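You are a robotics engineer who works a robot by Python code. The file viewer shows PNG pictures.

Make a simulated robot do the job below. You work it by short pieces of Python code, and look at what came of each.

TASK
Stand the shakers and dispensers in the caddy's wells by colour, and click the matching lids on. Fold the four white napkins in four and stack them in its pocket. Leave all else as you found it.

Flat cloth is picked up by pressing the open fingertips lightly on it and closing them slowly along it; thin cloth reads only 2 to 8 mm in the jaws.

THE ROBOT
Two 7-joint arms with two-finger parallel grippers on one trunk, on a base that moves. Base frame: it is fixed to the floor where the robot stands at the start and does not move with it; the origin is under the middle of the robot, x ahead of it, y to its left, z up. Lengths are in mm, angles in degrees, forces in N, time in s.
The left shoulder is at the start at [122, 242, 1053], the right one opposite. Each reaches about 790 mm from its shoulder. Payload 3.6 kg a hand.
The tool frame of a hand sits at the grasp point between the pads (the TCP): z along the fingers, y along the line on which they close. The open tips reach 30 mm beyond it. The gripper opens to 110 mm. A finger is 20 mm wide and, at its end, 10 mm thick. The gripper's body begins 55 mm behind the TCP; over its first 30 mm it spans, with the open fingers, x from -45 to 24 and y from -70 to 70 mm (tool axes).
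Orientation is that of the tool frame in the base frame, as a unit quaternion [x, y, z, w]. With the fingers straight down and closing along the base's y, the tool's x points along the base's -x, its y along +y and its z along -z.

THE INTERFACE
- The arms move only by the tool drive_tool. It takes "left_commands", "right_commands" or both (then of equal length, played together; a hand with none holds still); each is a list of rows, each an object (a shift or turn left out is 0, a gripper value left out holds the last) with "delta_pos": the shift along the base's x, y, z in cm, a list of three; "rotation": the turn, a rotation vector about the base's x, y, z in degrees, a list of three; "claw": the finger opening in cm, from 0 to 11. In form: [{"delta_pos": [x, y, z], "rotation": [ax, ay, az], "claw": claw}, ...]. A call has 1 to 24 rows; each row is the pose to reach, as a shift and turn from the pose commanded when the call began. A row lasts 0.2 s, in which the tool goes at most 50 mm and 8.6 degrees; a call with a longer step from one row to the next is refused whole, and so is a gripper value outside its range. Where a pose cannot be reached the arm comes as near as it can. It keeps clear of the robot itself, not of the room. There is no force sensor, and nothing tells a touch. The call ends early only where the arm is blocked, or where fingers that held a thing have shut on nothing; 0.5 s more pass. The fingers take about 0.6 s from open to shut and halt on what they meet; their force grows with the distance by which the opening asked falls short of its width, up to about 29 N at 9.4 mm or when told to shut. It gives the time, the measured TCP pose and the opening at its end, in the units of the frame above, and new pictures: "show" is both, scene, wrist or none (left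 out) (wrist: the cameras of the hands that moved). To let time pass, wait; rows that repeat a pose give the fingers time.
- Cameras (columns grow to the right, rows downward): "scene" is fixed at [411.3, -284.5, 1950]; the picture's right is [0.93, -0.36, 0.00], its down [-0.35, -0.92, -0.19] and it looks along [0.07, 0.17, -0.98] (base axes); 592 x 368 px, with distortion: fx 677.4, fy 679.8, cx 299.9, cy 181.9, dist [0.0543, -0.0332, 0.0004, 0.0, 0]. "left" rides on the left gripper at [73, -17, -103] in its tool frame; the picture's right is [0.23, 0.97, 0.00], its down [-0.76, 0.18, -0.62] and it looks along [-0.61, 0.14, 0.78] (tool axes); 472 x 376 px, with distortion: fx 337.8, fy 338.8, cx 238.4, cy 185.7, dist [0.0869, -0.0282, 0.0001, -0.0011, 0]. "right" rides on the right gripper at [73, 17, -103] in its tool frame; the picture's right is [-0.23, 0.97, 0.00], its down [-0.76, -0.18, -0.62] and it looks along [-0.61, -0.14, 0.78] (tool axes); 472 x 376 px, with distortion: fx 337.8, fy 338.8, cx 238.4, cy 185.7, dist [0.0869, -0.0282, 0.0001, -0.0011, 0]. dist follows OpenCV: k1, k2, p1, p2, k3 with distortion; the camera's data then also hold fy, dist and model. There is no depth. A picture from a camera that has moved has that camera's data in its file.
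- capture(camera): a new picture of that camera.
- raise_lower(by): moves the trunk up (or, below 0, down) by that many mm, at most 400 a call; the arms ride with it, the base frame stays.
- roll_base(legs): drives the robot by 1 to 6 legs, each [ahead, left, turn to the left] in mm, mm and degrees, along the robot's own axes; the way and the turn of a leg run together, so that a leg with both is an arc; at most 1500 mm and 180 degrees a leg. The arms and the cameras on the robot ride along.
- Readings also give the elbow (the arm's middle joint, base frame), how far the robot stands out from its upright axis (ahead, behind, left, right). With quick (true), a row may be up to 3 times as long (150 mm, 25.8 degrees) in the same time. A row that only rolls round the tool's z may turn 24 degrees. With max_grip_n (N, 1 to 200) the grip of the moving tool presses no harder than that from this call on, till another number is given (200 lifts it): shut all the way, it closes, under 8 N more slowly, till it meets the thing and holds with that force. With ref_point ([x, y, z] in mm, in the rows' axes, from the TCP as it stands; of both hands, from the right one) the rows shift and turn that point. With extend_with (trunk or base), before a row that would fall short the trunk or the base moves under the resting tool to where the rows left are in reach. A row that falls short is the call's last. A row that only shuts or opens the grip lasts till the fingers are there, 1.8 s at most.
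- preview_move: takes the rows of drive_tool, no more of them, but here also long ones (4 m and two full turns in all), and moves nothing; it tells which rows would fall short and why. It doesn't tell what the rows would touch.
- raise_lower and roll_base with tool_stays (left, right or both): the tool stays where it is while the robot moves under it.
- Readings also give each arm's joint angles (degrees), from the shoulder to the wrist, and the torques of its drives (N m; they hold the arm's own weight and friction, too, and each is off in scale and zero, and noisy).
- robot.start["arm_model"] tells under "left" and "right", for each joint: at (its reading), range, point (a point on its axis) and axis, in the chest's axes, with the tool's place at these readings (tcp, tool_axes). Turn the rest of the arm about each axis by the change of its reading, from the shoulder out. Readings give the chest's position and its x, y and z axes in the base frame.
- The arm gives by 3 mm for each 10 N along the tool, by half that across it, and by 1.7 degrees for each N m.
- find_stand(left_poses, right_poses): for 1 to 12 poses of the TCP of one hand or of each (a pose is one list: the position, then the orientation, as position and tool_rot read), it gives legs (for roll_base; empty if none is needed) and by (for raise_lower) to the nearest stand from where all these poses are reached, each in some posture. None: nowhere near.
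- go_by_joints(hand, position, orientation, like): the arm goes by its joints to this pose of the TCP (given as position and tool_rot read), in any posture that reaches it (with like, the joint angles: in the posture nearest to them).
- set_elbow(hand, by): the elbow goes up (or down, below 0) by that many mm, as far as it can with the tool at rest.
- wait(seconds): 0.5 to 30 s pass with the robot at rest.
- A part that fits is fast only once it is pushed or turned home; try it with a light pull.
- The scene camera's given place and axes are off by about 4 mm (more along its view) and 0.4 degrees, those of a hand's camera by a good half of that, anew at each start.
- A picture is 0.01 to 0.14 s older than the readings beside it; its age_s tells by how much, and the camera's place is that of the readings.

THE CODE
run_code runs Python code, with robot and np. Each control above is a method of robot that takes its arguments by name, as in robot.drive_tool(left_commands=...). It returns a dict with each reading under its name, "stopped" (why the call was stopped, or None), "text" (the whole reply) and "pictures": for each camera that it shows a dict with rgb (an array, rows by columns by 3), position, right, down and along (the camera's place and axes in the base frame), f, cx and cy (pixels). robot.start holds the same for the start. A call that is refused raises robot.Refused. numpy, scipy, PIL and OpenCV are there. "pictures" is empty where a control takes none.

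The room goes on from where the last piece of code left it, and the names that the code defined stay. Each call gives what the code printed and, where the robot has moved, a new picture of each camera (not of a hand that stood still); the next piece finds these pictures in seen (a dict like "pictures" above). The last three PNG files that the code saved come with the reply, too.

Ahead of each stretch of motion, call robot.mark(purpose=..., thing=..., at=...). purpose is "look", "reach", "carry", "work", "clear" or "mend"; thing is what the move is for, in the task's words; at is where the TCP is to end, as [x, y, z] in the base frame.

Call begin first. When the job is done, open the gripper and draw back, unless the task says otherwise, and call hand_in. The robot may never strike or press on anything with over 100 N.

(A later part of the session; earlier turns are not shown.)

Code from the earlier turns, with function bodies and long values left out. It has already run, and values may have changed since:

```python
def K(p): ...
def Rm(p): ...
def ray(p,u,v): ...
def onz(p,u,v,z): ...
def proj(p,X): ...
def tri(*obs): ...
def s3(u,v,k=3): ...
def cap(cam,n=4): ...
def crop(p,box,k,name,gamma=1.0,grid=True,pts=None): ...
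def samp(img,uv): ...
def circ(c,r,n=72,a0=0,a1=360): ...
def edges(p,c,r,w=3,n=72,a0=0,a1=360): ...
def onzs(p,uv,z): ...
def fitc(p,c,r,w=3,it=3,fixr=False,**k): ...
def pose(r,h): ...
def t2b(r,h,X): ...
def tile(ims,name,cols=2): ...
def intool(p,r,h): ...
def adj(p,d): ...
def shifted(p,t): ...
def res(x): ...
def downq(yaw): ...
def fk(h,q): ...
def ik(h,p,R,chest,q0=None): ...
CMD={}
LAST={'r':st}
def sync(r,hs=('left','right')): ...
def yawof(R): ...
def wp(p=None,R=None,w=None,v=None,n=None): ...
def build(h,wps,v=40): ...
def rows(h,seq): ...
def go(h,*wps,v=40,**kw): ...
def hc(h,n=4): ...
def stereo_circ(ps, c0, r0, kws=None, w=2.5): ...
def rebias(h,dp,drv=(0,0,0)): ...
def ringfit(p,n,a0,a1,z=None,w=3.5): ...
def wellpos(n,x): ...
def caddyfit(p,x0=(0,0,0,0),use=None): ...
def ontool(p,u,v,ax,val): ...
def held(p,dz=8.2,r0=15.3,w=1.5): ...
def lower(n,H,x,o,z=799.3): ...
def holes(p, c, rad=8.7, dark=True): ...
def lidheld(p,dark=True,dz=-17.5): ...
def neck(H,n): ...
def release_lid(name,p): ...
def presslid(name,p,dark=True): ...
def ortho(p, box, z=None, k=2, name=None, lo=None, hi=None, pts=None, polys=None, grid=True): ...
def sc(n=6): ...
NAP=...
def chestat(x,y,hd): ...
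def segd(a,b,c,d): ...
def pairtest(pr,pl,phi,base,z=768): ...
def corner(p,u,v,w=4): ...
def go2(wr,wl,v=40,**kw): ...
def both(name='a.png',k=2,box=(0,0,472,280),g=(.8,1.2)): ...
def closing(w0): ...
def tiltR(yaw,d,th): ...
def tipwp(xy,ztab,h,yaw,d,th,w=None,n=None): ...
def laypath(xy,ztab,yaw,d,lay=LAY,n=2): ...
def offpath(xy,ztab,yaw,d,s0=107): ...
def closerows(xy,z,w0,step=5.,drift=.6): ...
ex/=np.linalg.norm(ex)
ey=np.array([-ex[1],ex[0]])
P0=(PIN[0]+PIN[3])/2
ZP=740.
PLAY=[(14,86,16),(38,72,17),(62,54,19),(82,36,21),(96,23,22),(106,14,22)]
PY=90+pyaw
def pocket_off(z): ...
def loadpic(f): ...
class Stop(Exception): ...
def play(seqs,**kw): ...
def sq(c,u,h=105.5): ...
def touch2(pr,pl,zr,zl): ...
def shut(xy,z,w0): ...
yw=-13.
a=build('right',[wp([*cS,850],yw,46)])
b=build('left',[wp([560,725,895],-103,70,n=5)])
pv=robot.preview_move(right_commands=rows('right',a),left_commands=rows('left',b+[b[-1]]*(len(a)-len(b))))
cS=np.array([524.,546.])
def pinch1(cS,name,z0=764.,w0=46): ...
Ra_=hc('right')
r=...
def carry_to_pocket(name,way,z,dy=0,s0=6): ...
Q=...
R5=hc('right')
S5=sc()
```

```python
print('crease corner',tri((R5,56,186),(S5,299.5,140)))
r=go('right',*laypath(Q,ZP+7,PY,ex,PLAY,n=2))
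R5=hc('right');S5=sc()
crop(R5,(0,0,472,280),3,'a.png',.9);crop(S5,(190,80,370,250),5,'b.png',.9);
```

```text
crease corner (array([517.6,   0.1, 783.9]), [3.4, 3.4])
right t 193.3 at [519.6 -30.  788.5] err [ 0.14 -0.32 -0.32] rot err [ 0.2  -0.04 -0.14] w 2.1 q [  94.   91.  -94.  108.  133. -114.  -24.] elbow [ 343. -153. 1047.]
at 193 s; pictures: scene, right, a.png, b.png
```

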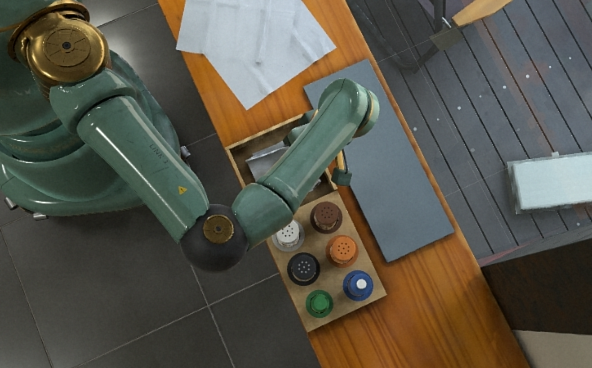

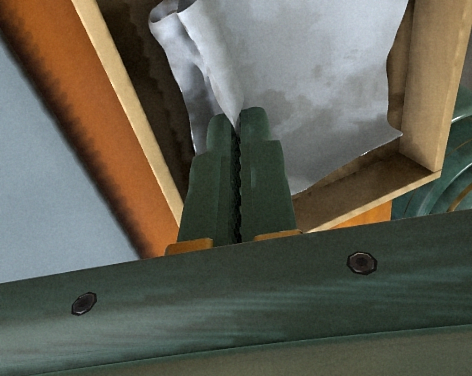

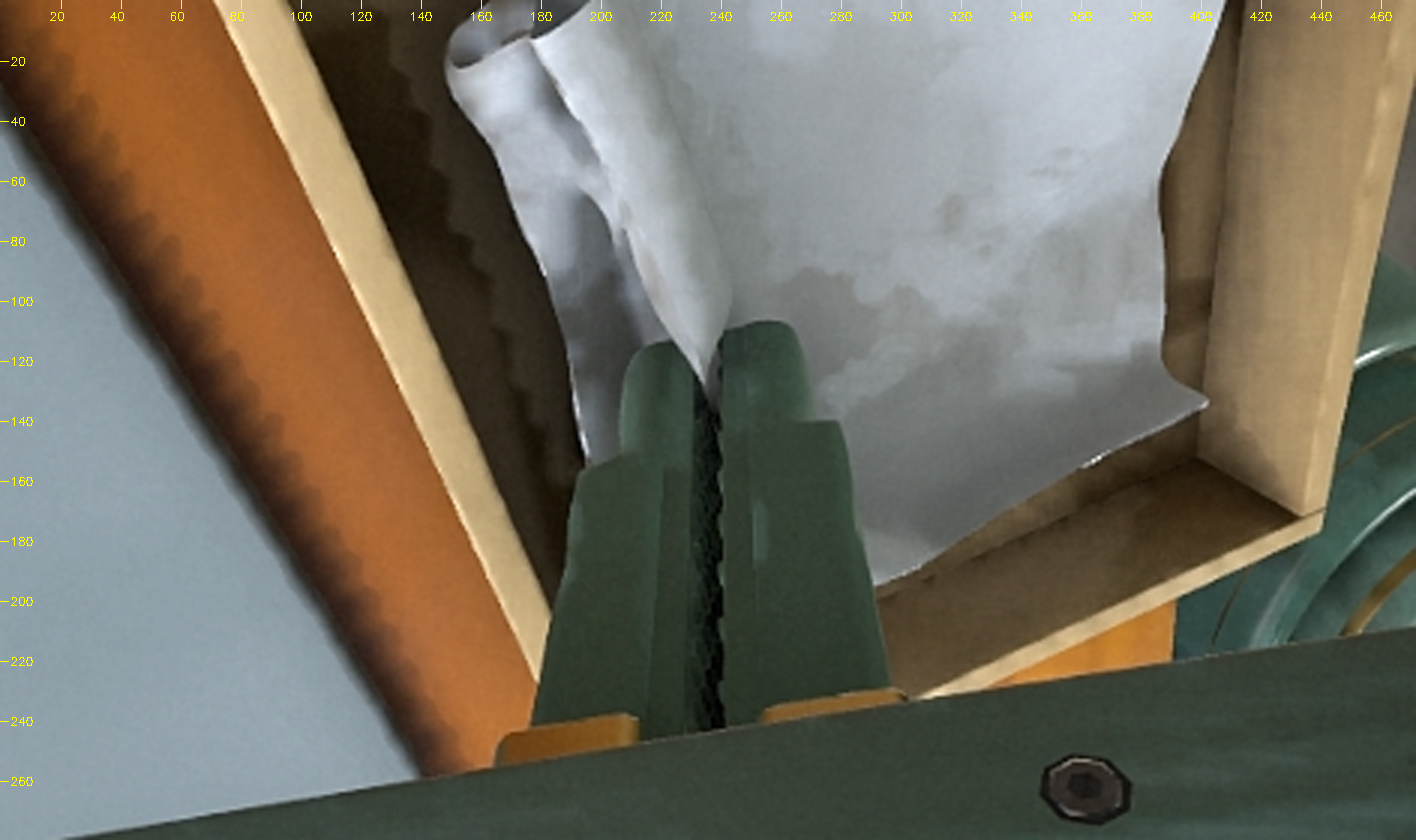

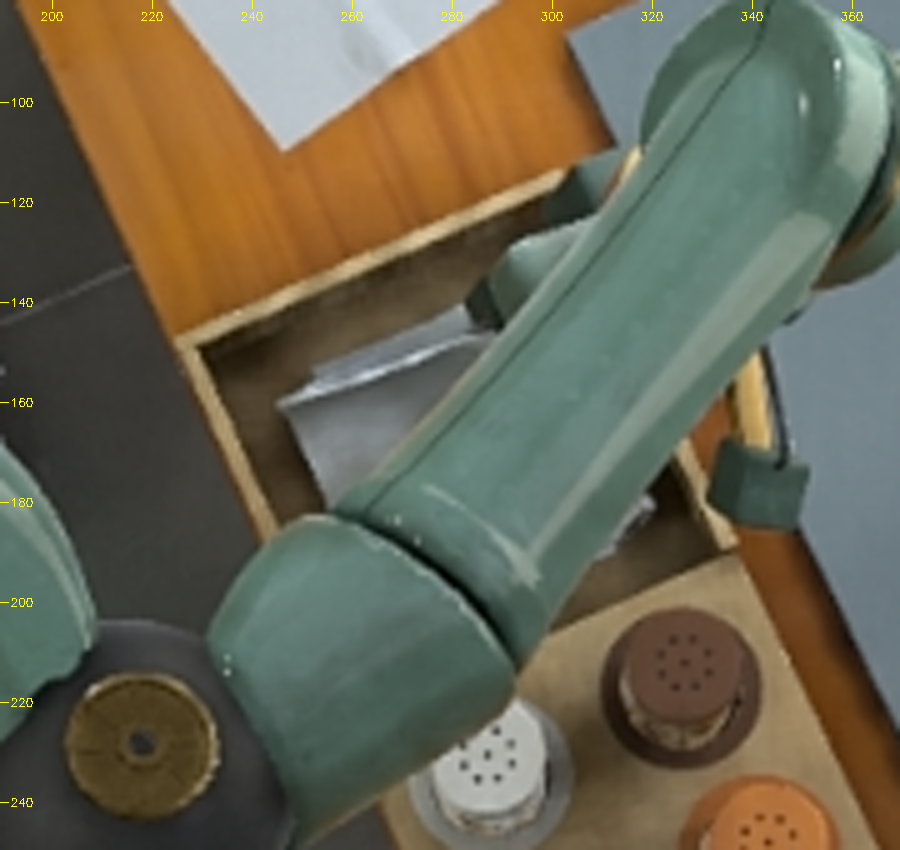

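```python
def pocket_off(Q,z): return [tipwp(Q+105*ex,z,16,PY,ex,22,w=17,n=1),tipwp(Q+110*ex,z,28,PY,ex,22,w=20,n=2),tipwp(Q+122*ex,z,52,PY,ex,18,w=24,n=2),tipwp(P0+80*ex-30*ey,ZP,135,PY,ex,0,w=70,n=3)]
robot.mark(purpose='clear',thing='second white napkin',at=[485,-65,905])
r=go2(pocket_off(Q,ZP+7),[wp([574,385,880],-120,110,n=8)])
L5,R5=both('b.png');S5=sc()
ortho(L5,(380,720,200,540),z=737,k=3,lo=60,hi=210,polys=[NAP['A'],NAP['B']],name='a.png');
```

```text
right t 195.6 at [484.8 -67.8 904.6] err [-0.04 -0.52 -0.4 ] rot err [ 0.08 -0.08 -0.01] w 70.0 q [ 110.  114.  -84.  126.  136. -121.  -26.] elbow [ 216. -170. 1052.]
left t 195.6 at [573.8 383.6 880. ] err [-0.2 -1.4  0. ] rot err [ 0.1   0.06 -0.16] w 109.8 q [ 112.   -6.  -94.   75.  130. -106.  -22.] elbow [ 424.  631. 1083.]
at 196 s; pictures: scene, right, left, b.png, a.png
```

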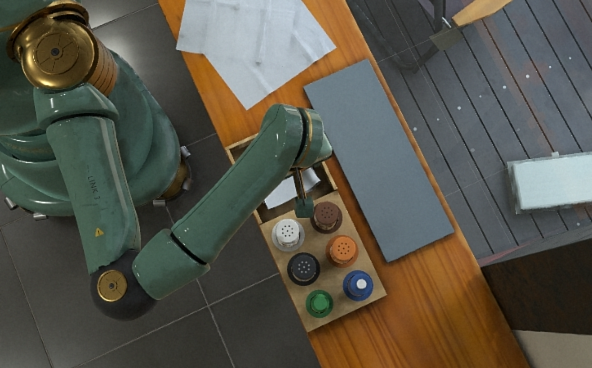

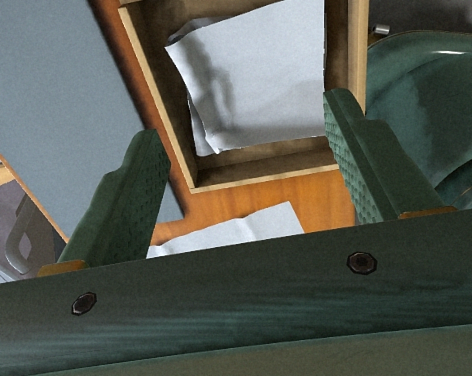

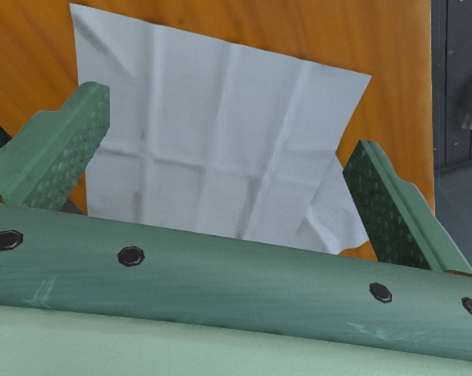

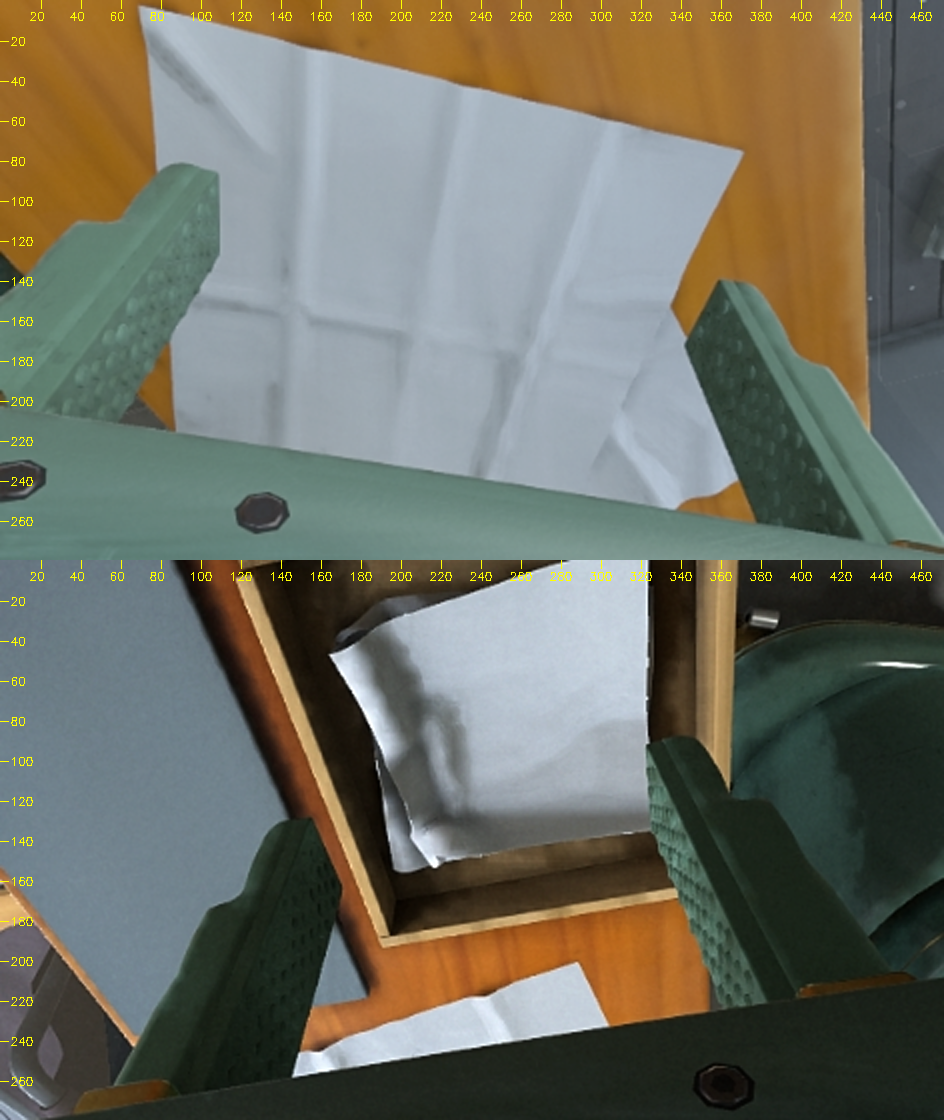

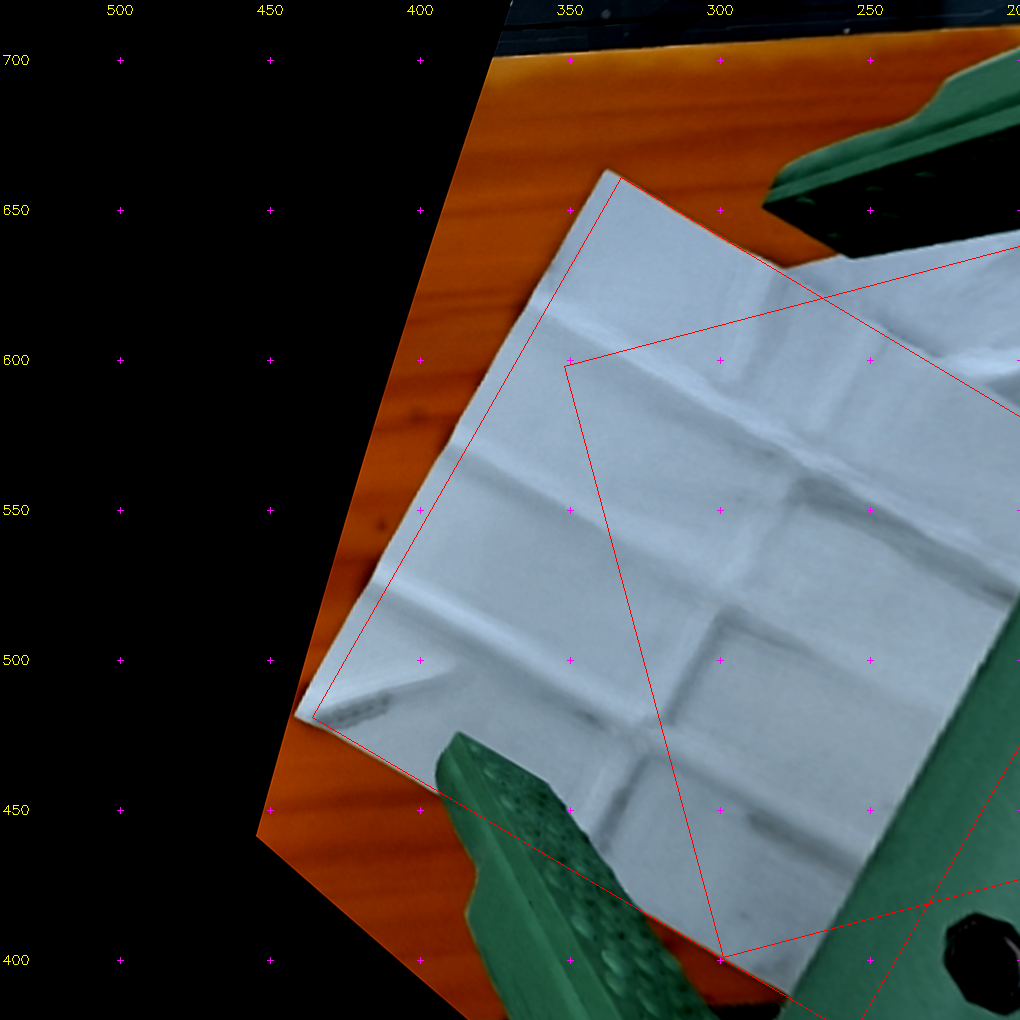

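```python
pl=np.array([587.,366.5])
robot.mark(purpose='reach',thing='third white napkin',at=[*pl,766])
r=go('left',wp([*pl,778],n=3),wp([*pl,763.5],n=2))
zc=r['left_position'][2];print('give',zc-763.5)
if r['left_elbow'][2]<1010:
    r=robot.set_elbow(hand='left',by=60);LAST['r']=r;print(r['left_elbow'],r['left_position'])
assert 1<zc-763.5<6
robot.mark(purpose='work',thing='third white napkin',at=[587,505,766])
r=go('left',wp([587,506,zc-2.5],v=15))
L5=hc('left');S5=sc();crop(L5,(0,0,472,280),2,'a.png',.8);ortho(S5,(360,720,60,400),z=737,k=2.5,lo=60,hi=250,polys=[NAP['A']],name='b.png');
```

```text
left t 197.0 at [586.5 366.3 765.9] err [-0.5 -0.2  2.4] rot err [0.4  0.23 0.  ] w 109.9 q [ 97. -12. -98.  63. 115. -97. -30.] elbow [ 422.  597. 1006.]
give 2.3999999999999773
[425.1, 579.3, 1065.1] [586.6, 365.7, 766.8]
left t 200.4 at [586.7 504.3 766.5] err [-0.3 -1.7  3.1] rot err [0.13 0.47 0.  ] w 109.8 q [ 112.    7. -118.   80.  123.  -77.  -44.] elbow [ 412.  702. 1074.]
at 200 s; pictures: scene, left, a.png, b.png
```

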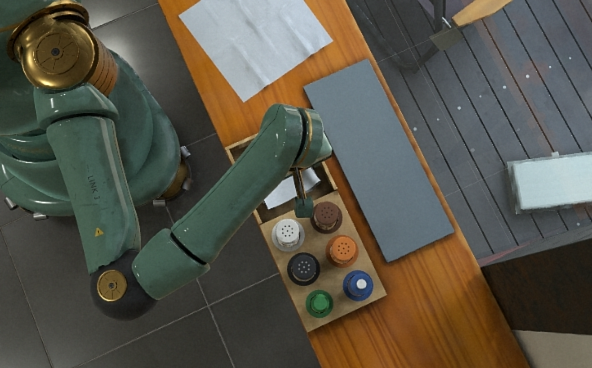

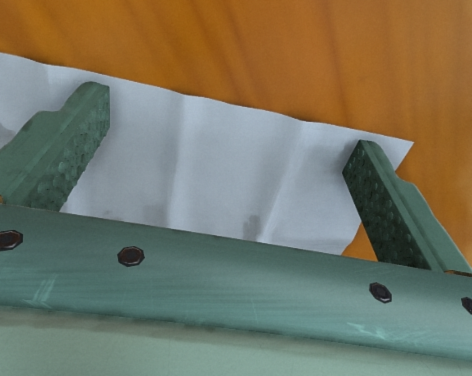

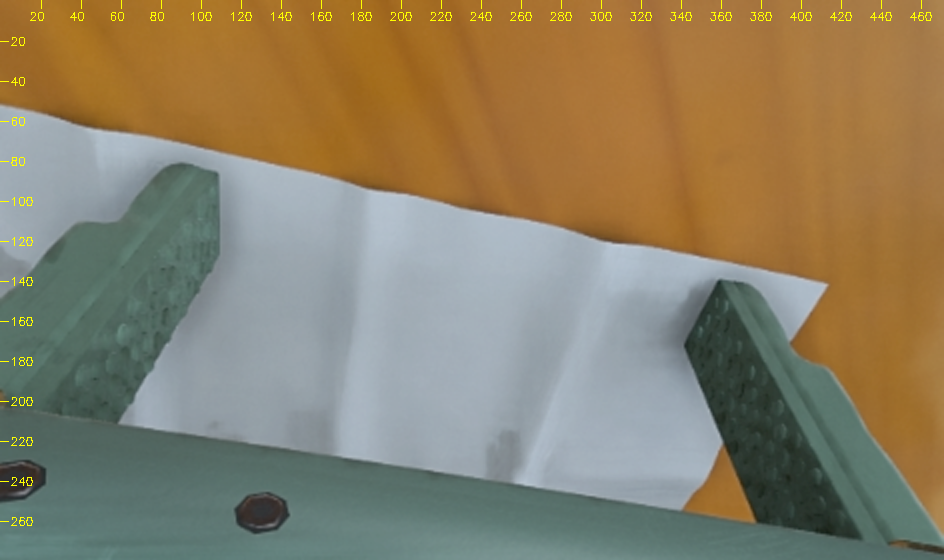

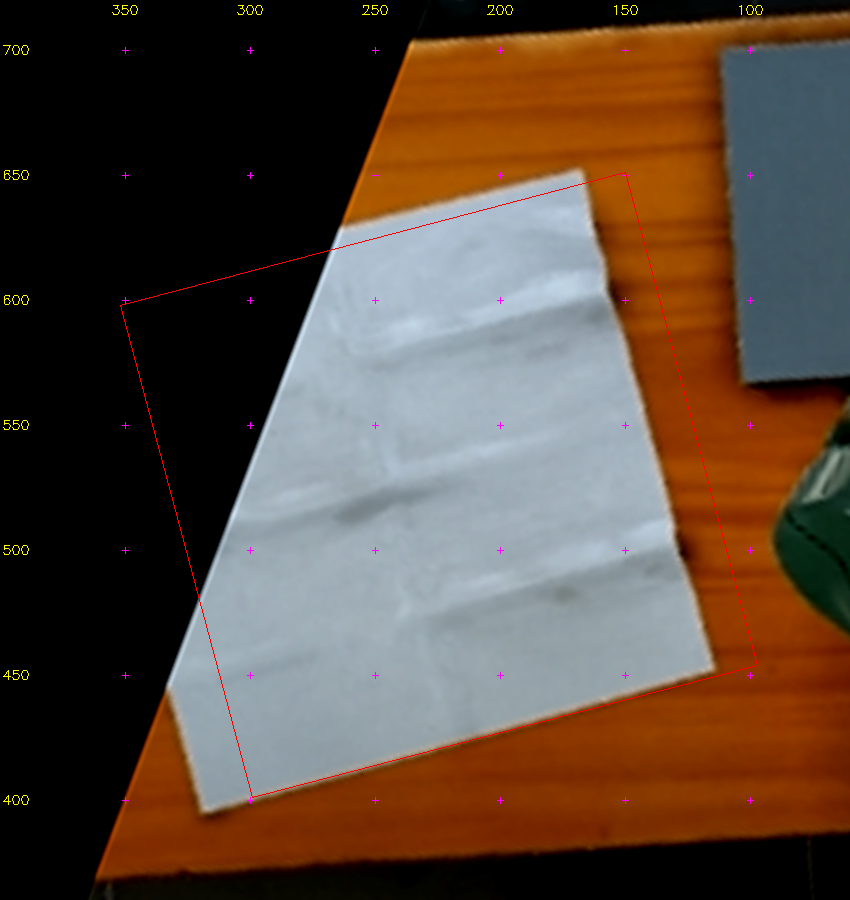

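```python
r=go('left',wp([587,541,764],v=14))
L5=hc('left')
c1=onz(L5,*corner(L5,413,141),737)[:2];e0=onz(L5,0,52,737)[:2];uB=(c1-e0)/np.linalg.norm(c1-e0);vB=np.array([-uB[1],uB[0]])
cB=c1-105*uB-105.5*vB;print(c1,uB,cB)
phi=np.degrees(np.arctan2(vB[1],vB[0]))
pr=cB-70*vB+[-2,-5];pl=cB+70*vB
robot.mark(purpose='reach',thing='third white napkin',at=[*pr,767])
a=build('right',[wp([530,120,895],80,55,v=48),wp([*pr,860],phi,42,v=48)])
b=build('left',[wp([587,541,800],n=1),wp([*pl,860],phi-180,42,n=3)])
n=max(len(a),len(b));a+=[a[-1]]*(n-len(a));b+=[b[-1]]*(n-len(b))
pv=robot.preview_move(right_commands=rows('right',a),left_commands=rows('left',b));print(n,pv['text'])
if 'every row' in pv['text']:
    r=play({'right':a,'left':b})
    L4,R4=both('b.png');S5=sc()
    B=(360,690,300,630)
    tile([ortho(L4,B,z=737,lo=30,hi=230,polys=[sq(cB,uB)]),ortho(R4,B,z=737,lo=30,hi=255,polys=[sq(cB,uB)])],'a.png')
```

```text
left t 201.5 at [587.  539.8 766.4] err [ 0.  -1.2  2.4] rot err [0.18 0.37 0.  ] w 109.8 q [ 112.   12. -118.   82.  122.  -77.  -47.] elbow [ 403.  728. 1074.]
[662.23 511.67] [ 0.87 -0.5 ] [518.73 472.14]
12 every row is in reach
right t 204.7 at [481.9 405.9 859.6] err [-0.11 -0.46 -0.4 ] rot err [ 0.12 -0.2  -0.  ] w 41.0 q [ 107.   24.  -92.  118.  124. -107.   84.] elbow [ 551.  125. 1058.]
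left t 204.7 at [554.  532.8 859.3] err [ 0.55 -0.13 -0.7 ] rot err [ 0.2   0.12 -0.36] w 42.1 q [ 126.   16. -116.   96.  131.  -82.  -40.] elbow [ 381.  745. 1144.]
at 205 s; pictures: scene, right, left, b.png, a.png
```

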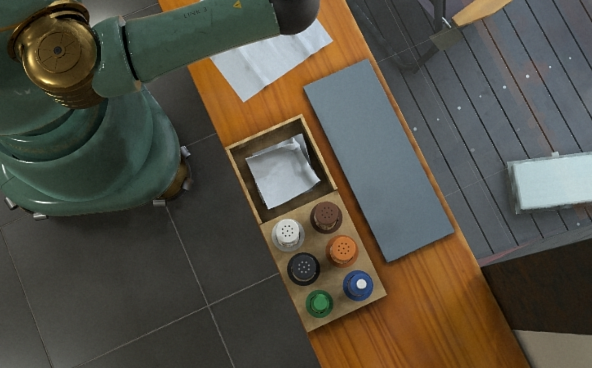

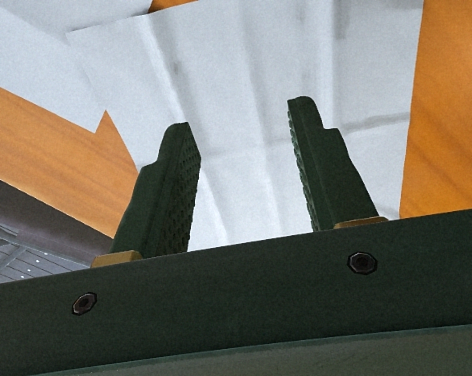

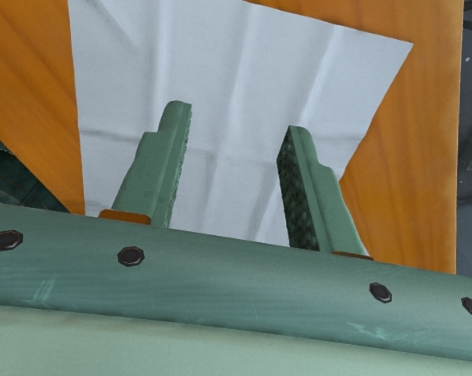

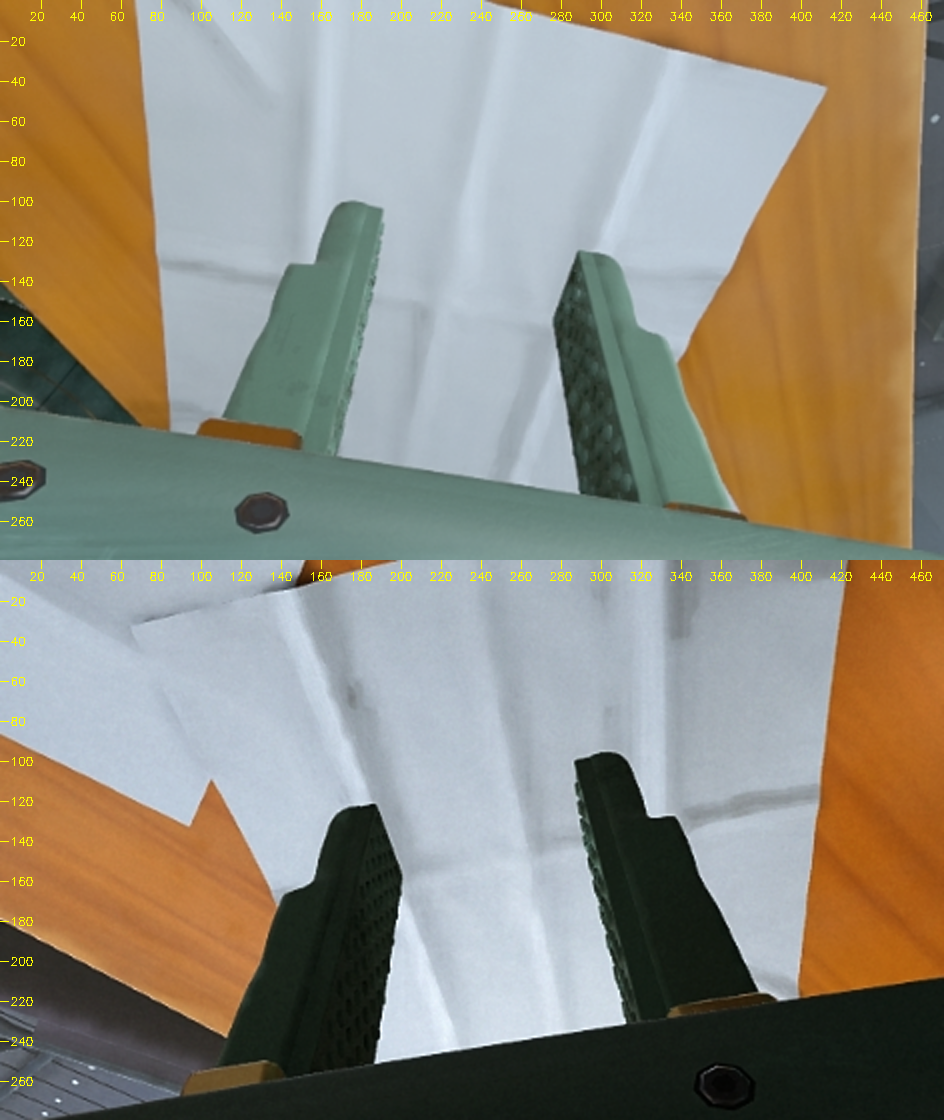

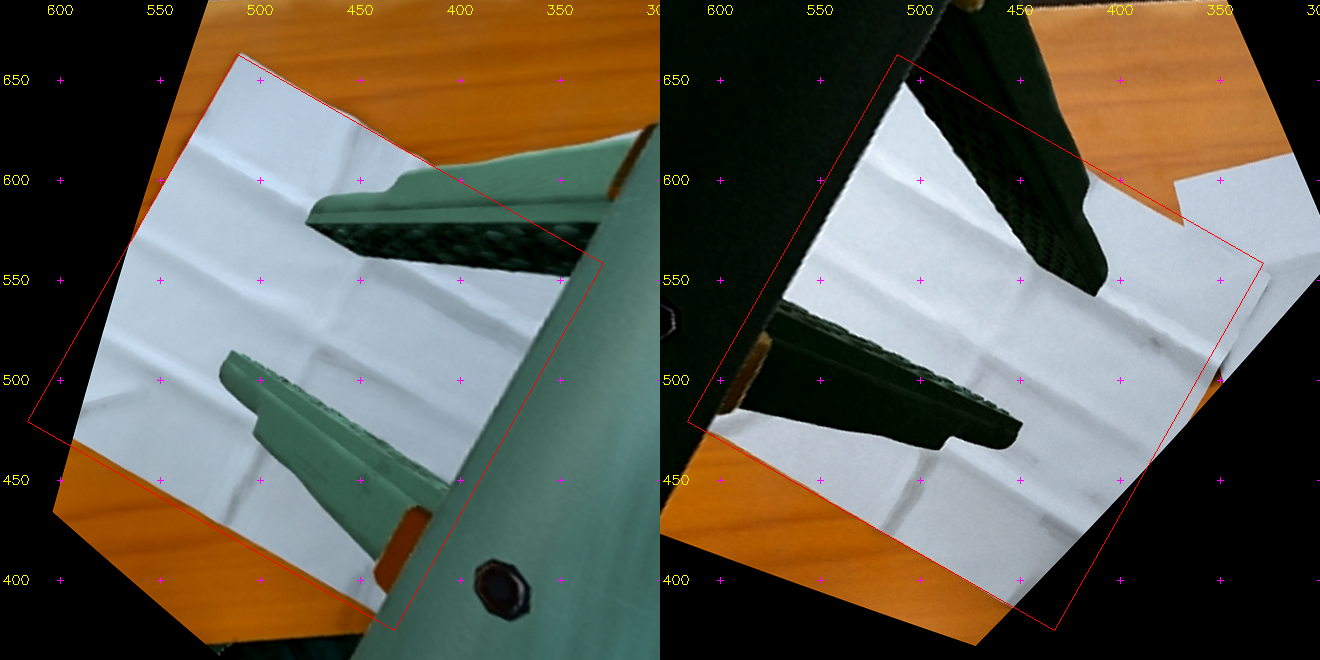

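```python
print(LAST['r']['time_s'],CMD['right'][0],CMD['left'][0])
pr=cB-75*vB-.7*uB;pl=cB+70*vB+1.5*uB
r,g=touch2(pr,pl,764.2,763.8)
assert min(g)>1.2 and max(g)<6
robot.mark(purpose='work',thing='third white napkin',at=[*pr,767])
ZR=r['right_position'][2]-30.5;ZL=r['left_position'][2]-30.5
r=go2(shut(pr,ZR+28.3,42),shut(pl,ZL+28.3,42))
L5,R5=both('b.png')
assert min(r['right_width'],r['left_width'])>1
off=28*vB-52*uB;d=uB
sr0=pr+off;sl0=pl+off
a=build('right',[wp([*(pr+.1*off),ZR+50],n=2),wp([*sr0,ZR+132],n=5)]+laypath(sr0,ZR,phi,d))
b=build('left',[wp([*(pl+.1*off),ZL+50],n=2),wp([*sl0,ZL+132],n=5)]+laypath(sl0,ZL,phi-180,d))
pv=robot.preview_move(right_commands=rows('right',a),left_commands=rows('left',b));print(pv['text'],sr0,sl0)
if 'every row' in pv['text']:
    r=play({'right':a[:7],'left':b[:7]})
    L5,R5=both()
```

```text
204.7 [482.01 406.36 860.  ] [553.45 532.93 860.  ]
right t 206.0 at [480.5 406.9 766.5] err [-0.42 -0.47  2.3 ] rot err [ 0.43 -0.28  0.25] w 40.7 q [  94.   23.  -96.  115.  107. -103.   80.] elbow [544. 125. 986.]
left t 206.0 at [554.6 532.3 766.7] err [-0.15  0.12  2.9 ] rot err [ 0.26  0.02 -0.26] w 42.3 q [ 115.   14. -120.   92.  119.  -74.  -40.] elbow [ 398.  737. 1086.]
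give (2.2999999999999545, 2.900000000000091)
right t 216.8 at [480.3 407.3 766.4] err [-0.62 -0.07  2.1 ] rot err [ 0.27 -0.24 -0.  ] w 1.7 q [  94.   23.  -96.  115.  107. -103.   81.] elbow [544. 126. 987.]
left t 216.8 at [555.  532.3 766.7] err [0.25 0.12 2.2 ] rot err [ 0.04  0.16 -0.  ] w 2.1 q [ 115.   14. -120.   92.  119.  -74.  -40.] elbow [ 398.  738. 1086.]
left hand would fall short: row 18, 19 (row 18: the arm is stretched; short by 3.0 mm and 1.0 degrees; the last pose is in reach with the trunk moved by -150.0 mm; with extend_with the robot looks for a place from which the rows are in reach) [449.66 457.48] [523.49 582.29]
at 217 s; pictures: scene, right, left, b.png
```

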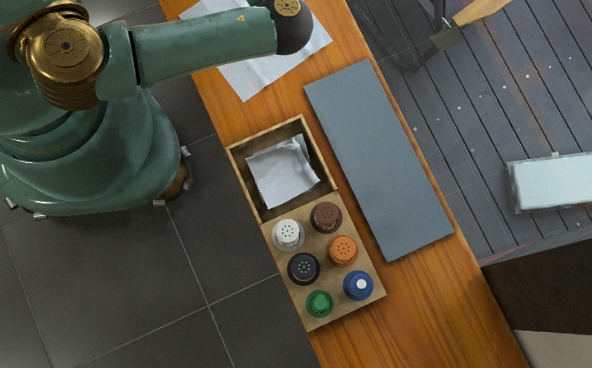

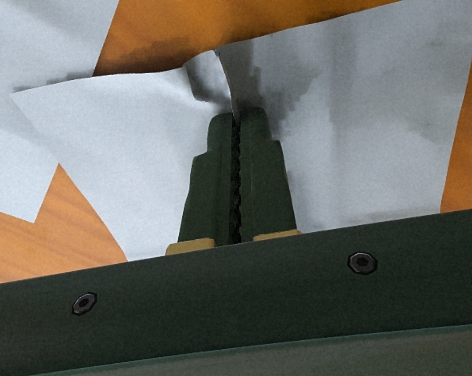

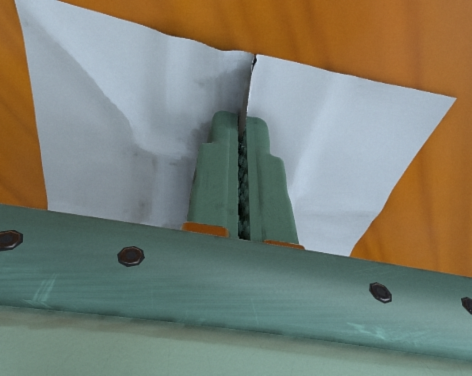

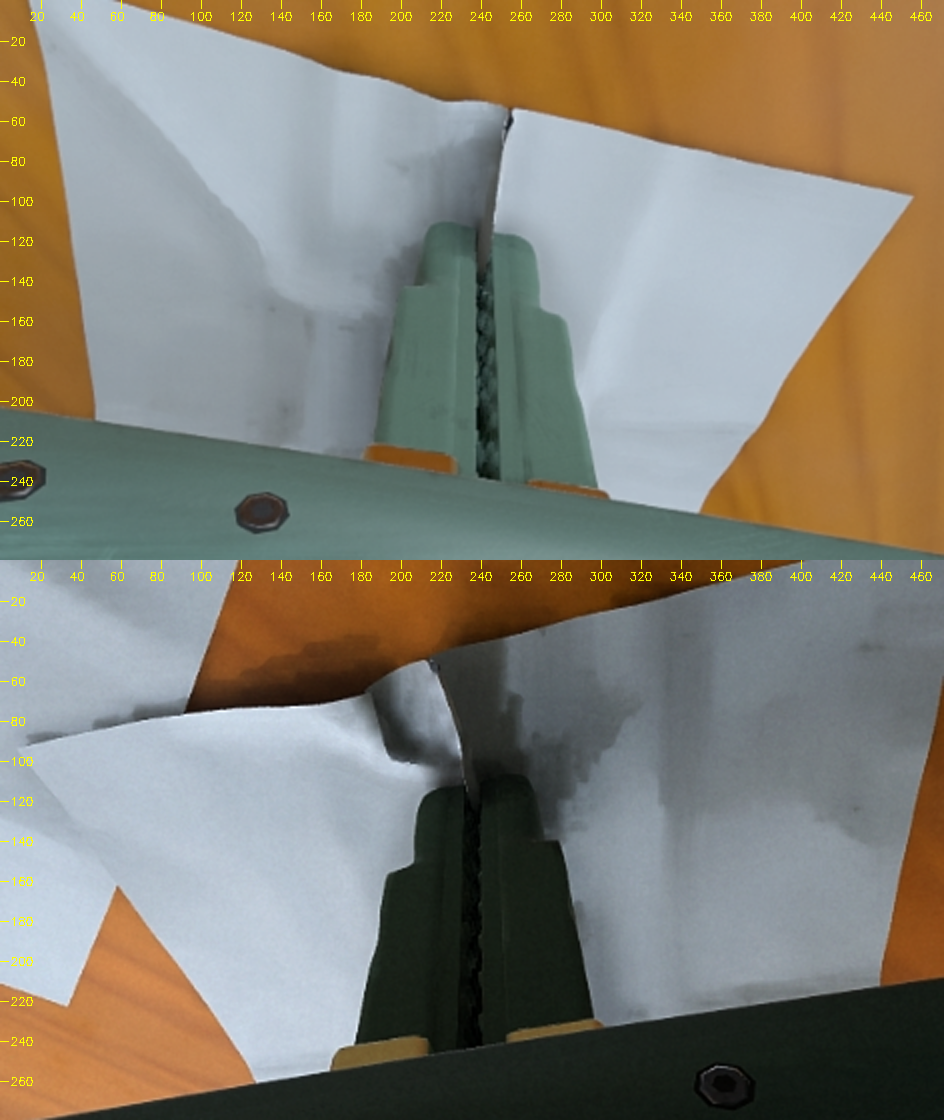

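```python
off=22*vB-74*uB
sr0=pr+off;sl0=pl+off
a=build('right',[wp([*(pr+.1*off),ZR+50],n=2),wp([*sr0,ZR+132],n=5)]+laypath(sr0,ZR,phi,d))
b=build('left',[wp([*(pl+.1*off),ZL+50],n=2),wp([*sl0,ZL+132],n=5)]+laypath(sl0,ZL,phi-180,d))
pv=robot.preview_move(right_commands=rows('right',a),left_commands=rows('left',b));print(pv['text'],sr0,sl0)
if 'every row' in pv['text']:
    r=play({'right':a[:7],'left':b[:7]})
    L5,R5=both('b.png')
    assert min(r['right_width'],r['left_width'])>1
    r=play({'right':a[7:],'left':b[7:]})
    L5,R5=both()
```

```text
every row is in reach [427.58 463.18] [501.41 587.99]
right t 218.7 at [427.6 462.5 867.7] err [ 0.02 -0.68 -0.3 ] rot err [-0.14 -0.21 -0.26] w 1.7 q [ 110.   10.  -92.  115.  126. -106.   94.] elbow [ 546.  200. 1071.]
left t 218.7 at [501.4 588.4 868.1] err [-0.01  0.41 -0.1 ] rot err [-0.26 -0.02 -0.1 ] w 2.0 q [ 130.   30. -118.  111.  128.  -82.  -38.] elbow [ 335.  806. 1155.]
right t 224.1 at [533.9 402.3 775.3] err [ 0.39 -0.36 -0.68] rot err [ 0.08 -0.42 -0.26] w 1.7 q [ 83.  31. -79.  96. 128. -98.  46.] elbow [526.  79. 948.]
left t 224.1 at [607.2 527.8 775.4] err [-0.15  0.33 -0.78] rot err [ 0.01 -0.24 -0.06] w 2.0 q [  99.  -18. -114.   22.  153. -132.  -47.] elbow [ 420.  568. 1006.]
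at 224 s; pictures: scene, right, left, b.png, a.png
```

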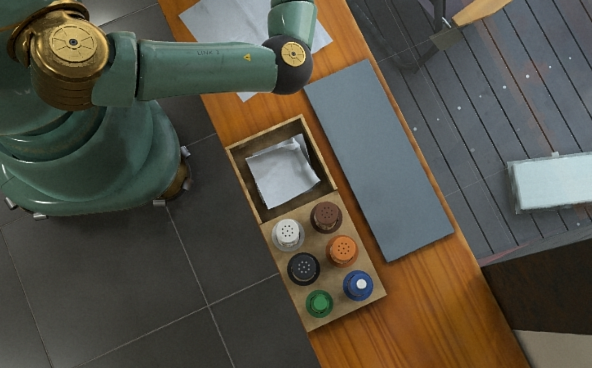

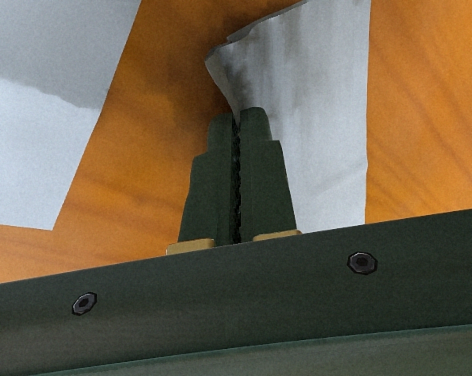

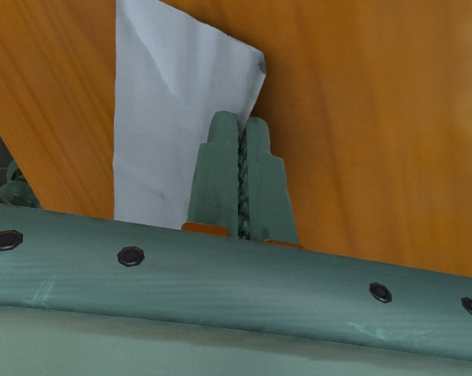

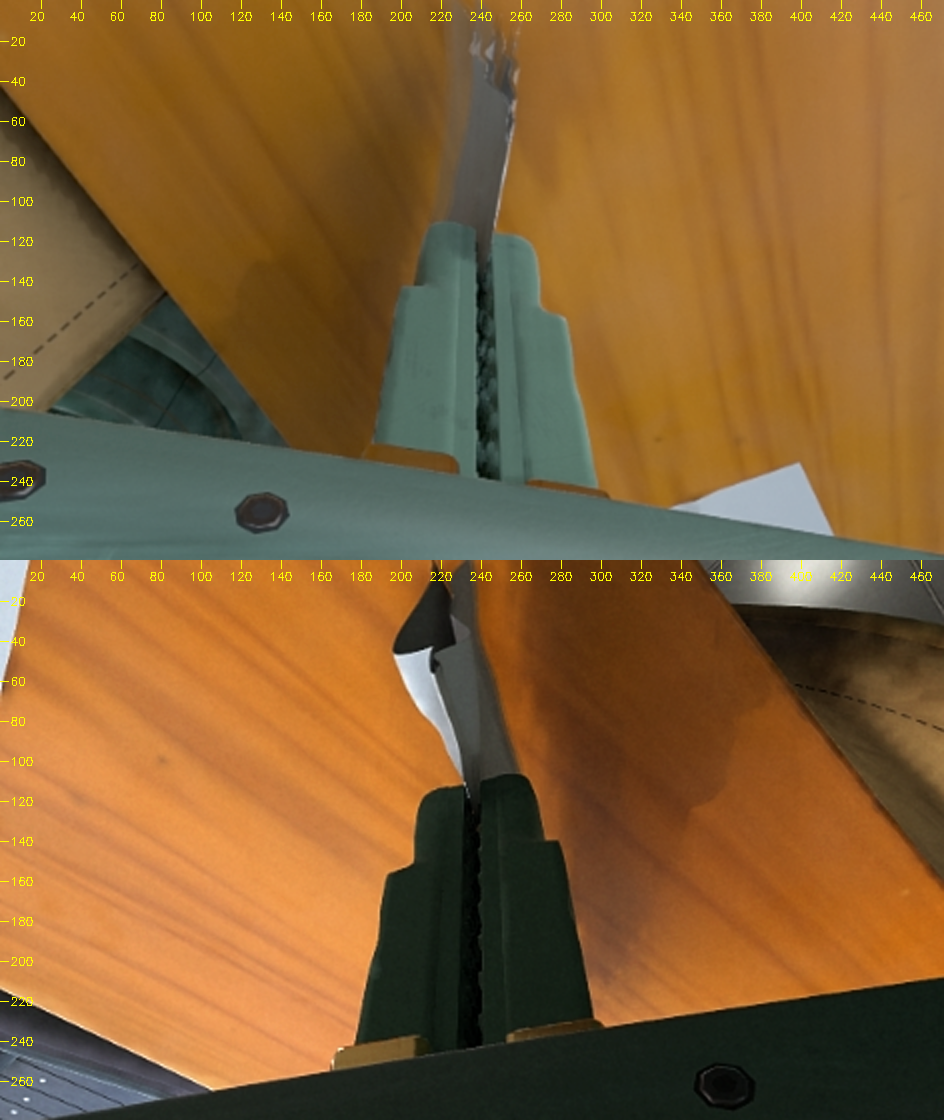

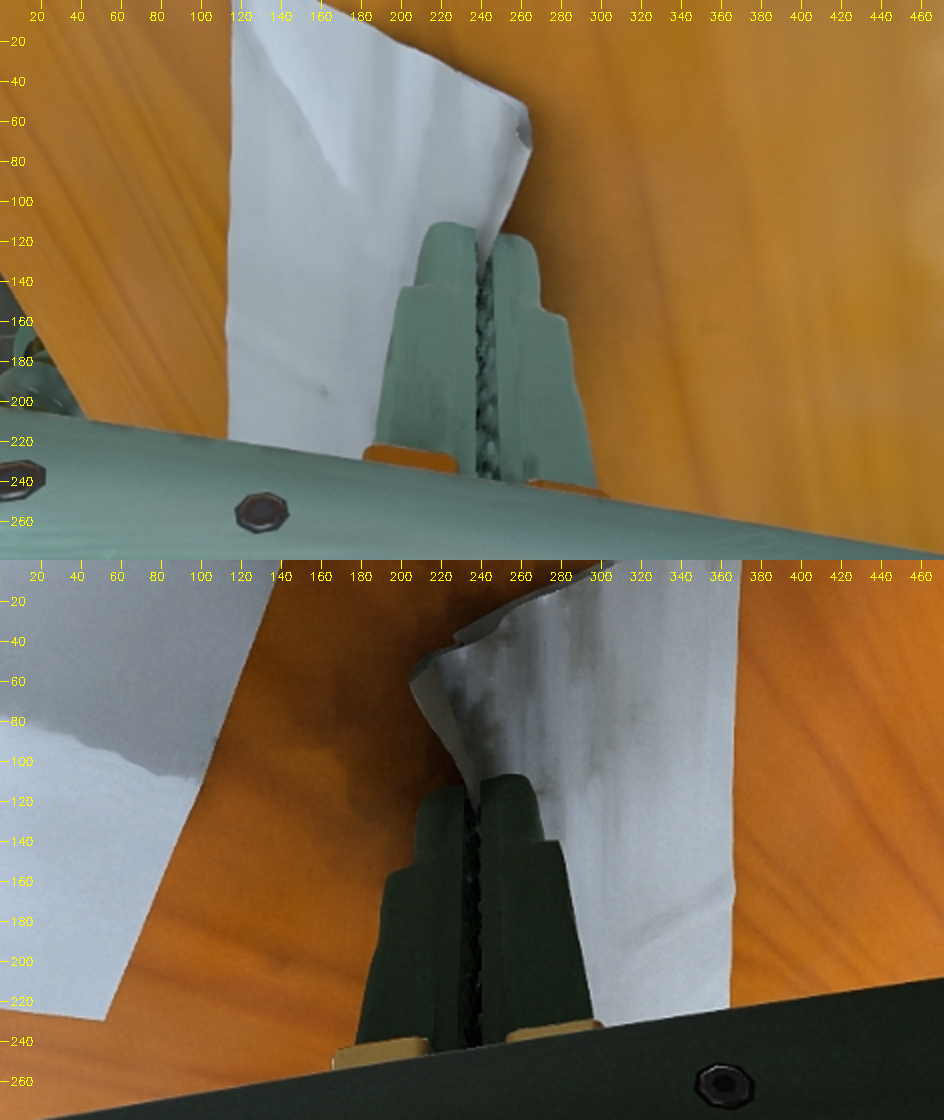

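```python
def offshort(xy,ztab,yaw,d,s0=107): return [tipwp(xy+(s0+1)*d,ztab,15,yaw,d,29,w=22,n=1),tipwp(xy+(s0+12)*d,ztab,24,yaw,d,23,w=26,n=2),tipwp(xy+(s0+22)*d,ztab,48,yaw,d,15,w=34,n=1)]
cS=(sr0+sl0)/2+71*uB;yw=phi+90
robot.mark(purpose='clear',thing='third white napkin',at=[*cS,850])
a=build('right',offshort(sr0,ZR,phi,d)+[tipwp(sr0+115*d,ZR,85,phi+8,d,0,w=42,n=3),wp([*cS,850],yw,46)])
b=build('left',offshort(sl0,ZL,phi-180,d)+[tipwp(sl0+110*d+25*vB,ZL,90,phi-180,d,0,w=42,n=3),wp([540,690,895],-105,60,n=4)])
b+=[b[-1]]*(len(a)-len(b))
pv=robot.preview_move(right_commands=rows('right',a),left_commands=rows('left',b));print(len(a),pv['text'])
if 'every row' in pv['text']:
    r=play({'right':a,'left':b})
    L5,R5=both('b.png')
    B=(390,680,340,640)
    tile([ortho(L5,B,z=739,lo=30,hi=230,pts=[cS]),ortho(R5,B,z=741,lo=30,hi=255,pts=[cS])],'a.png')
```

```text
18 every row is in reach
right t 228.1 at [526.6 489.9 849.3] err [ 0.46 -0.47 -0.7 ] rot err [0.36 0.02 0.08] w 45.6 q [  92.    8.  -76.   95.  122. -128.   -6.] elbow [537. 205. 982.]
left t 228.1 at [540.  689.8 894.3] err [ 0.  -0.2 -0.7] rot err [ 0.14 -0.18 -0.27] w 60.1 q [ 121.   42. -104.   99.  131. -101.  -33.] elbow [ 302.  854. 1110.]
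at 228 s; pictures: scene, right, left, b.png, a.png
```

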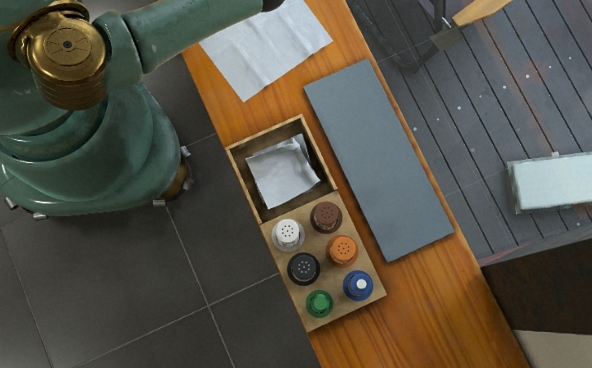

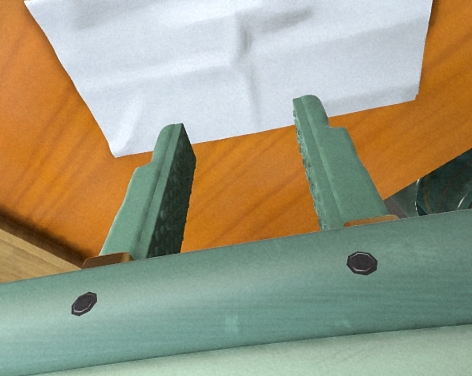

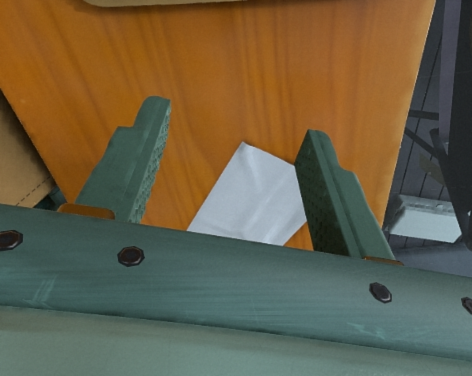

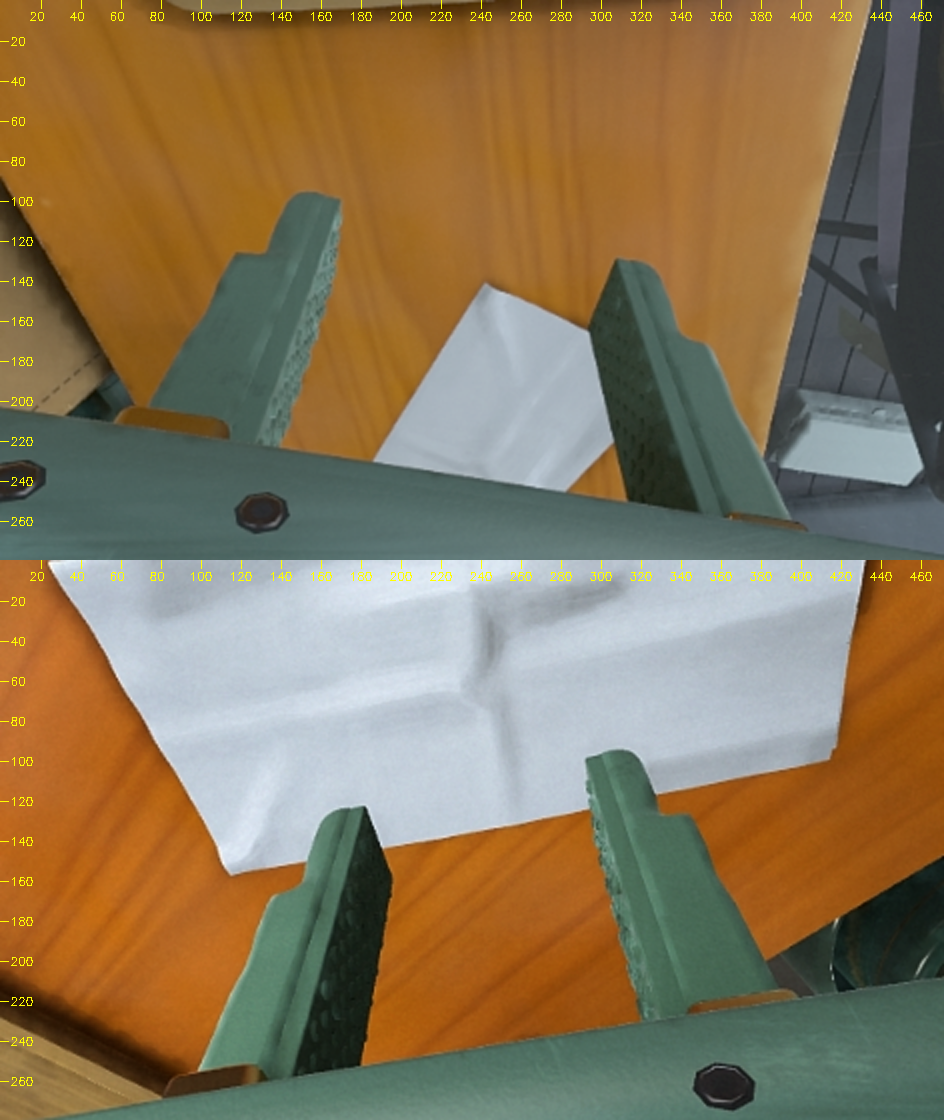

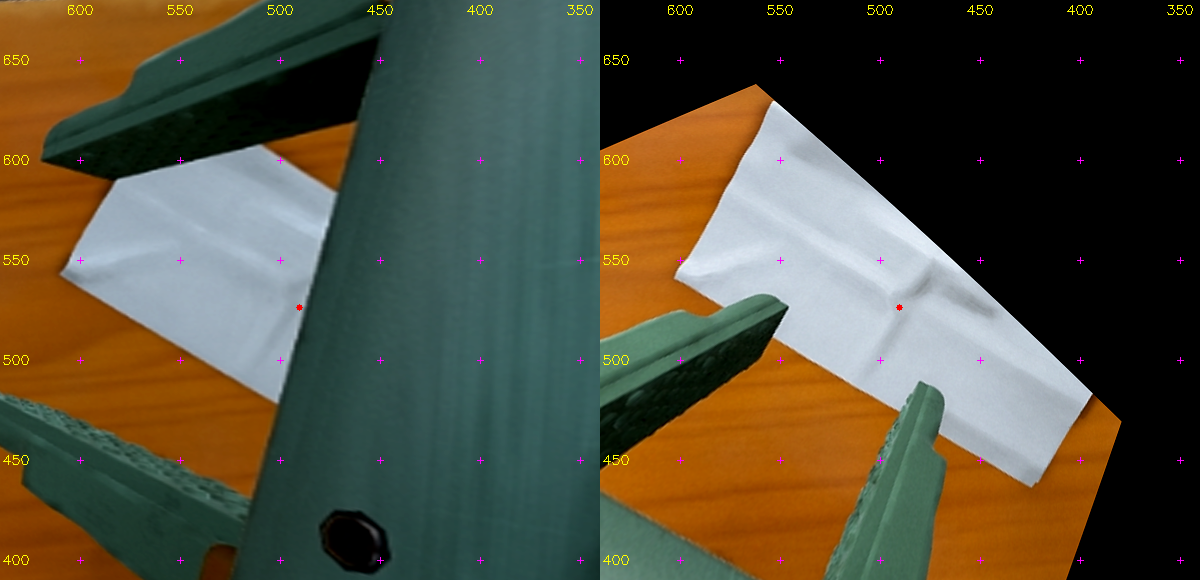

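```python
cS=np.array([535.,486.3])
robot.mark(purpose='reach',thing='third white napkin',at=[*cS,767])
r=pinch1(cS,'third white napkin',z0=765)
Ra_=hc('right')
if r['right_width']>1:
    r=go('right',wp([*cS,790],n=2),wp([*cS,880],n=4))
R5=hc('right');tile([crop(Ra_,(0,0,472,280),2,'a.png',1.1),crop(R5,(0,0,472,280),2,'a.png',1.1)],'a.png',1)
```

```text
right t 229.6 at [535.9 486.4 768.1] err [0.9 0.1 3.1] rot err [ 0.58 -0.04 -0.06] w 45.6 q [  79.    8.  -74.   91.  106. -124.  -16.] elbow [515. 198. 919.]
give 3.1000000000000227
right t 236.2 at [535.6 486.8 768.1] err [0.6 0.5 2.6] rot err [ 0.3  -0.2  -0.28] w 2.5 q [  80.    8.  -75.   91.  106. -124.  -15.] elbow [516. 199. 920.]
right t 237.8 at [535.1 486.2 880.2] err [ 0.1 -0.1  0.2] rot err [-0.06 -0.22  0.19] w 2.4 q [  97.    9.  -76.   94.  128. -130.   -6.] elbow [ 542.  204. 1009.]
at 239 s; pictures: scene, right, a.png
```

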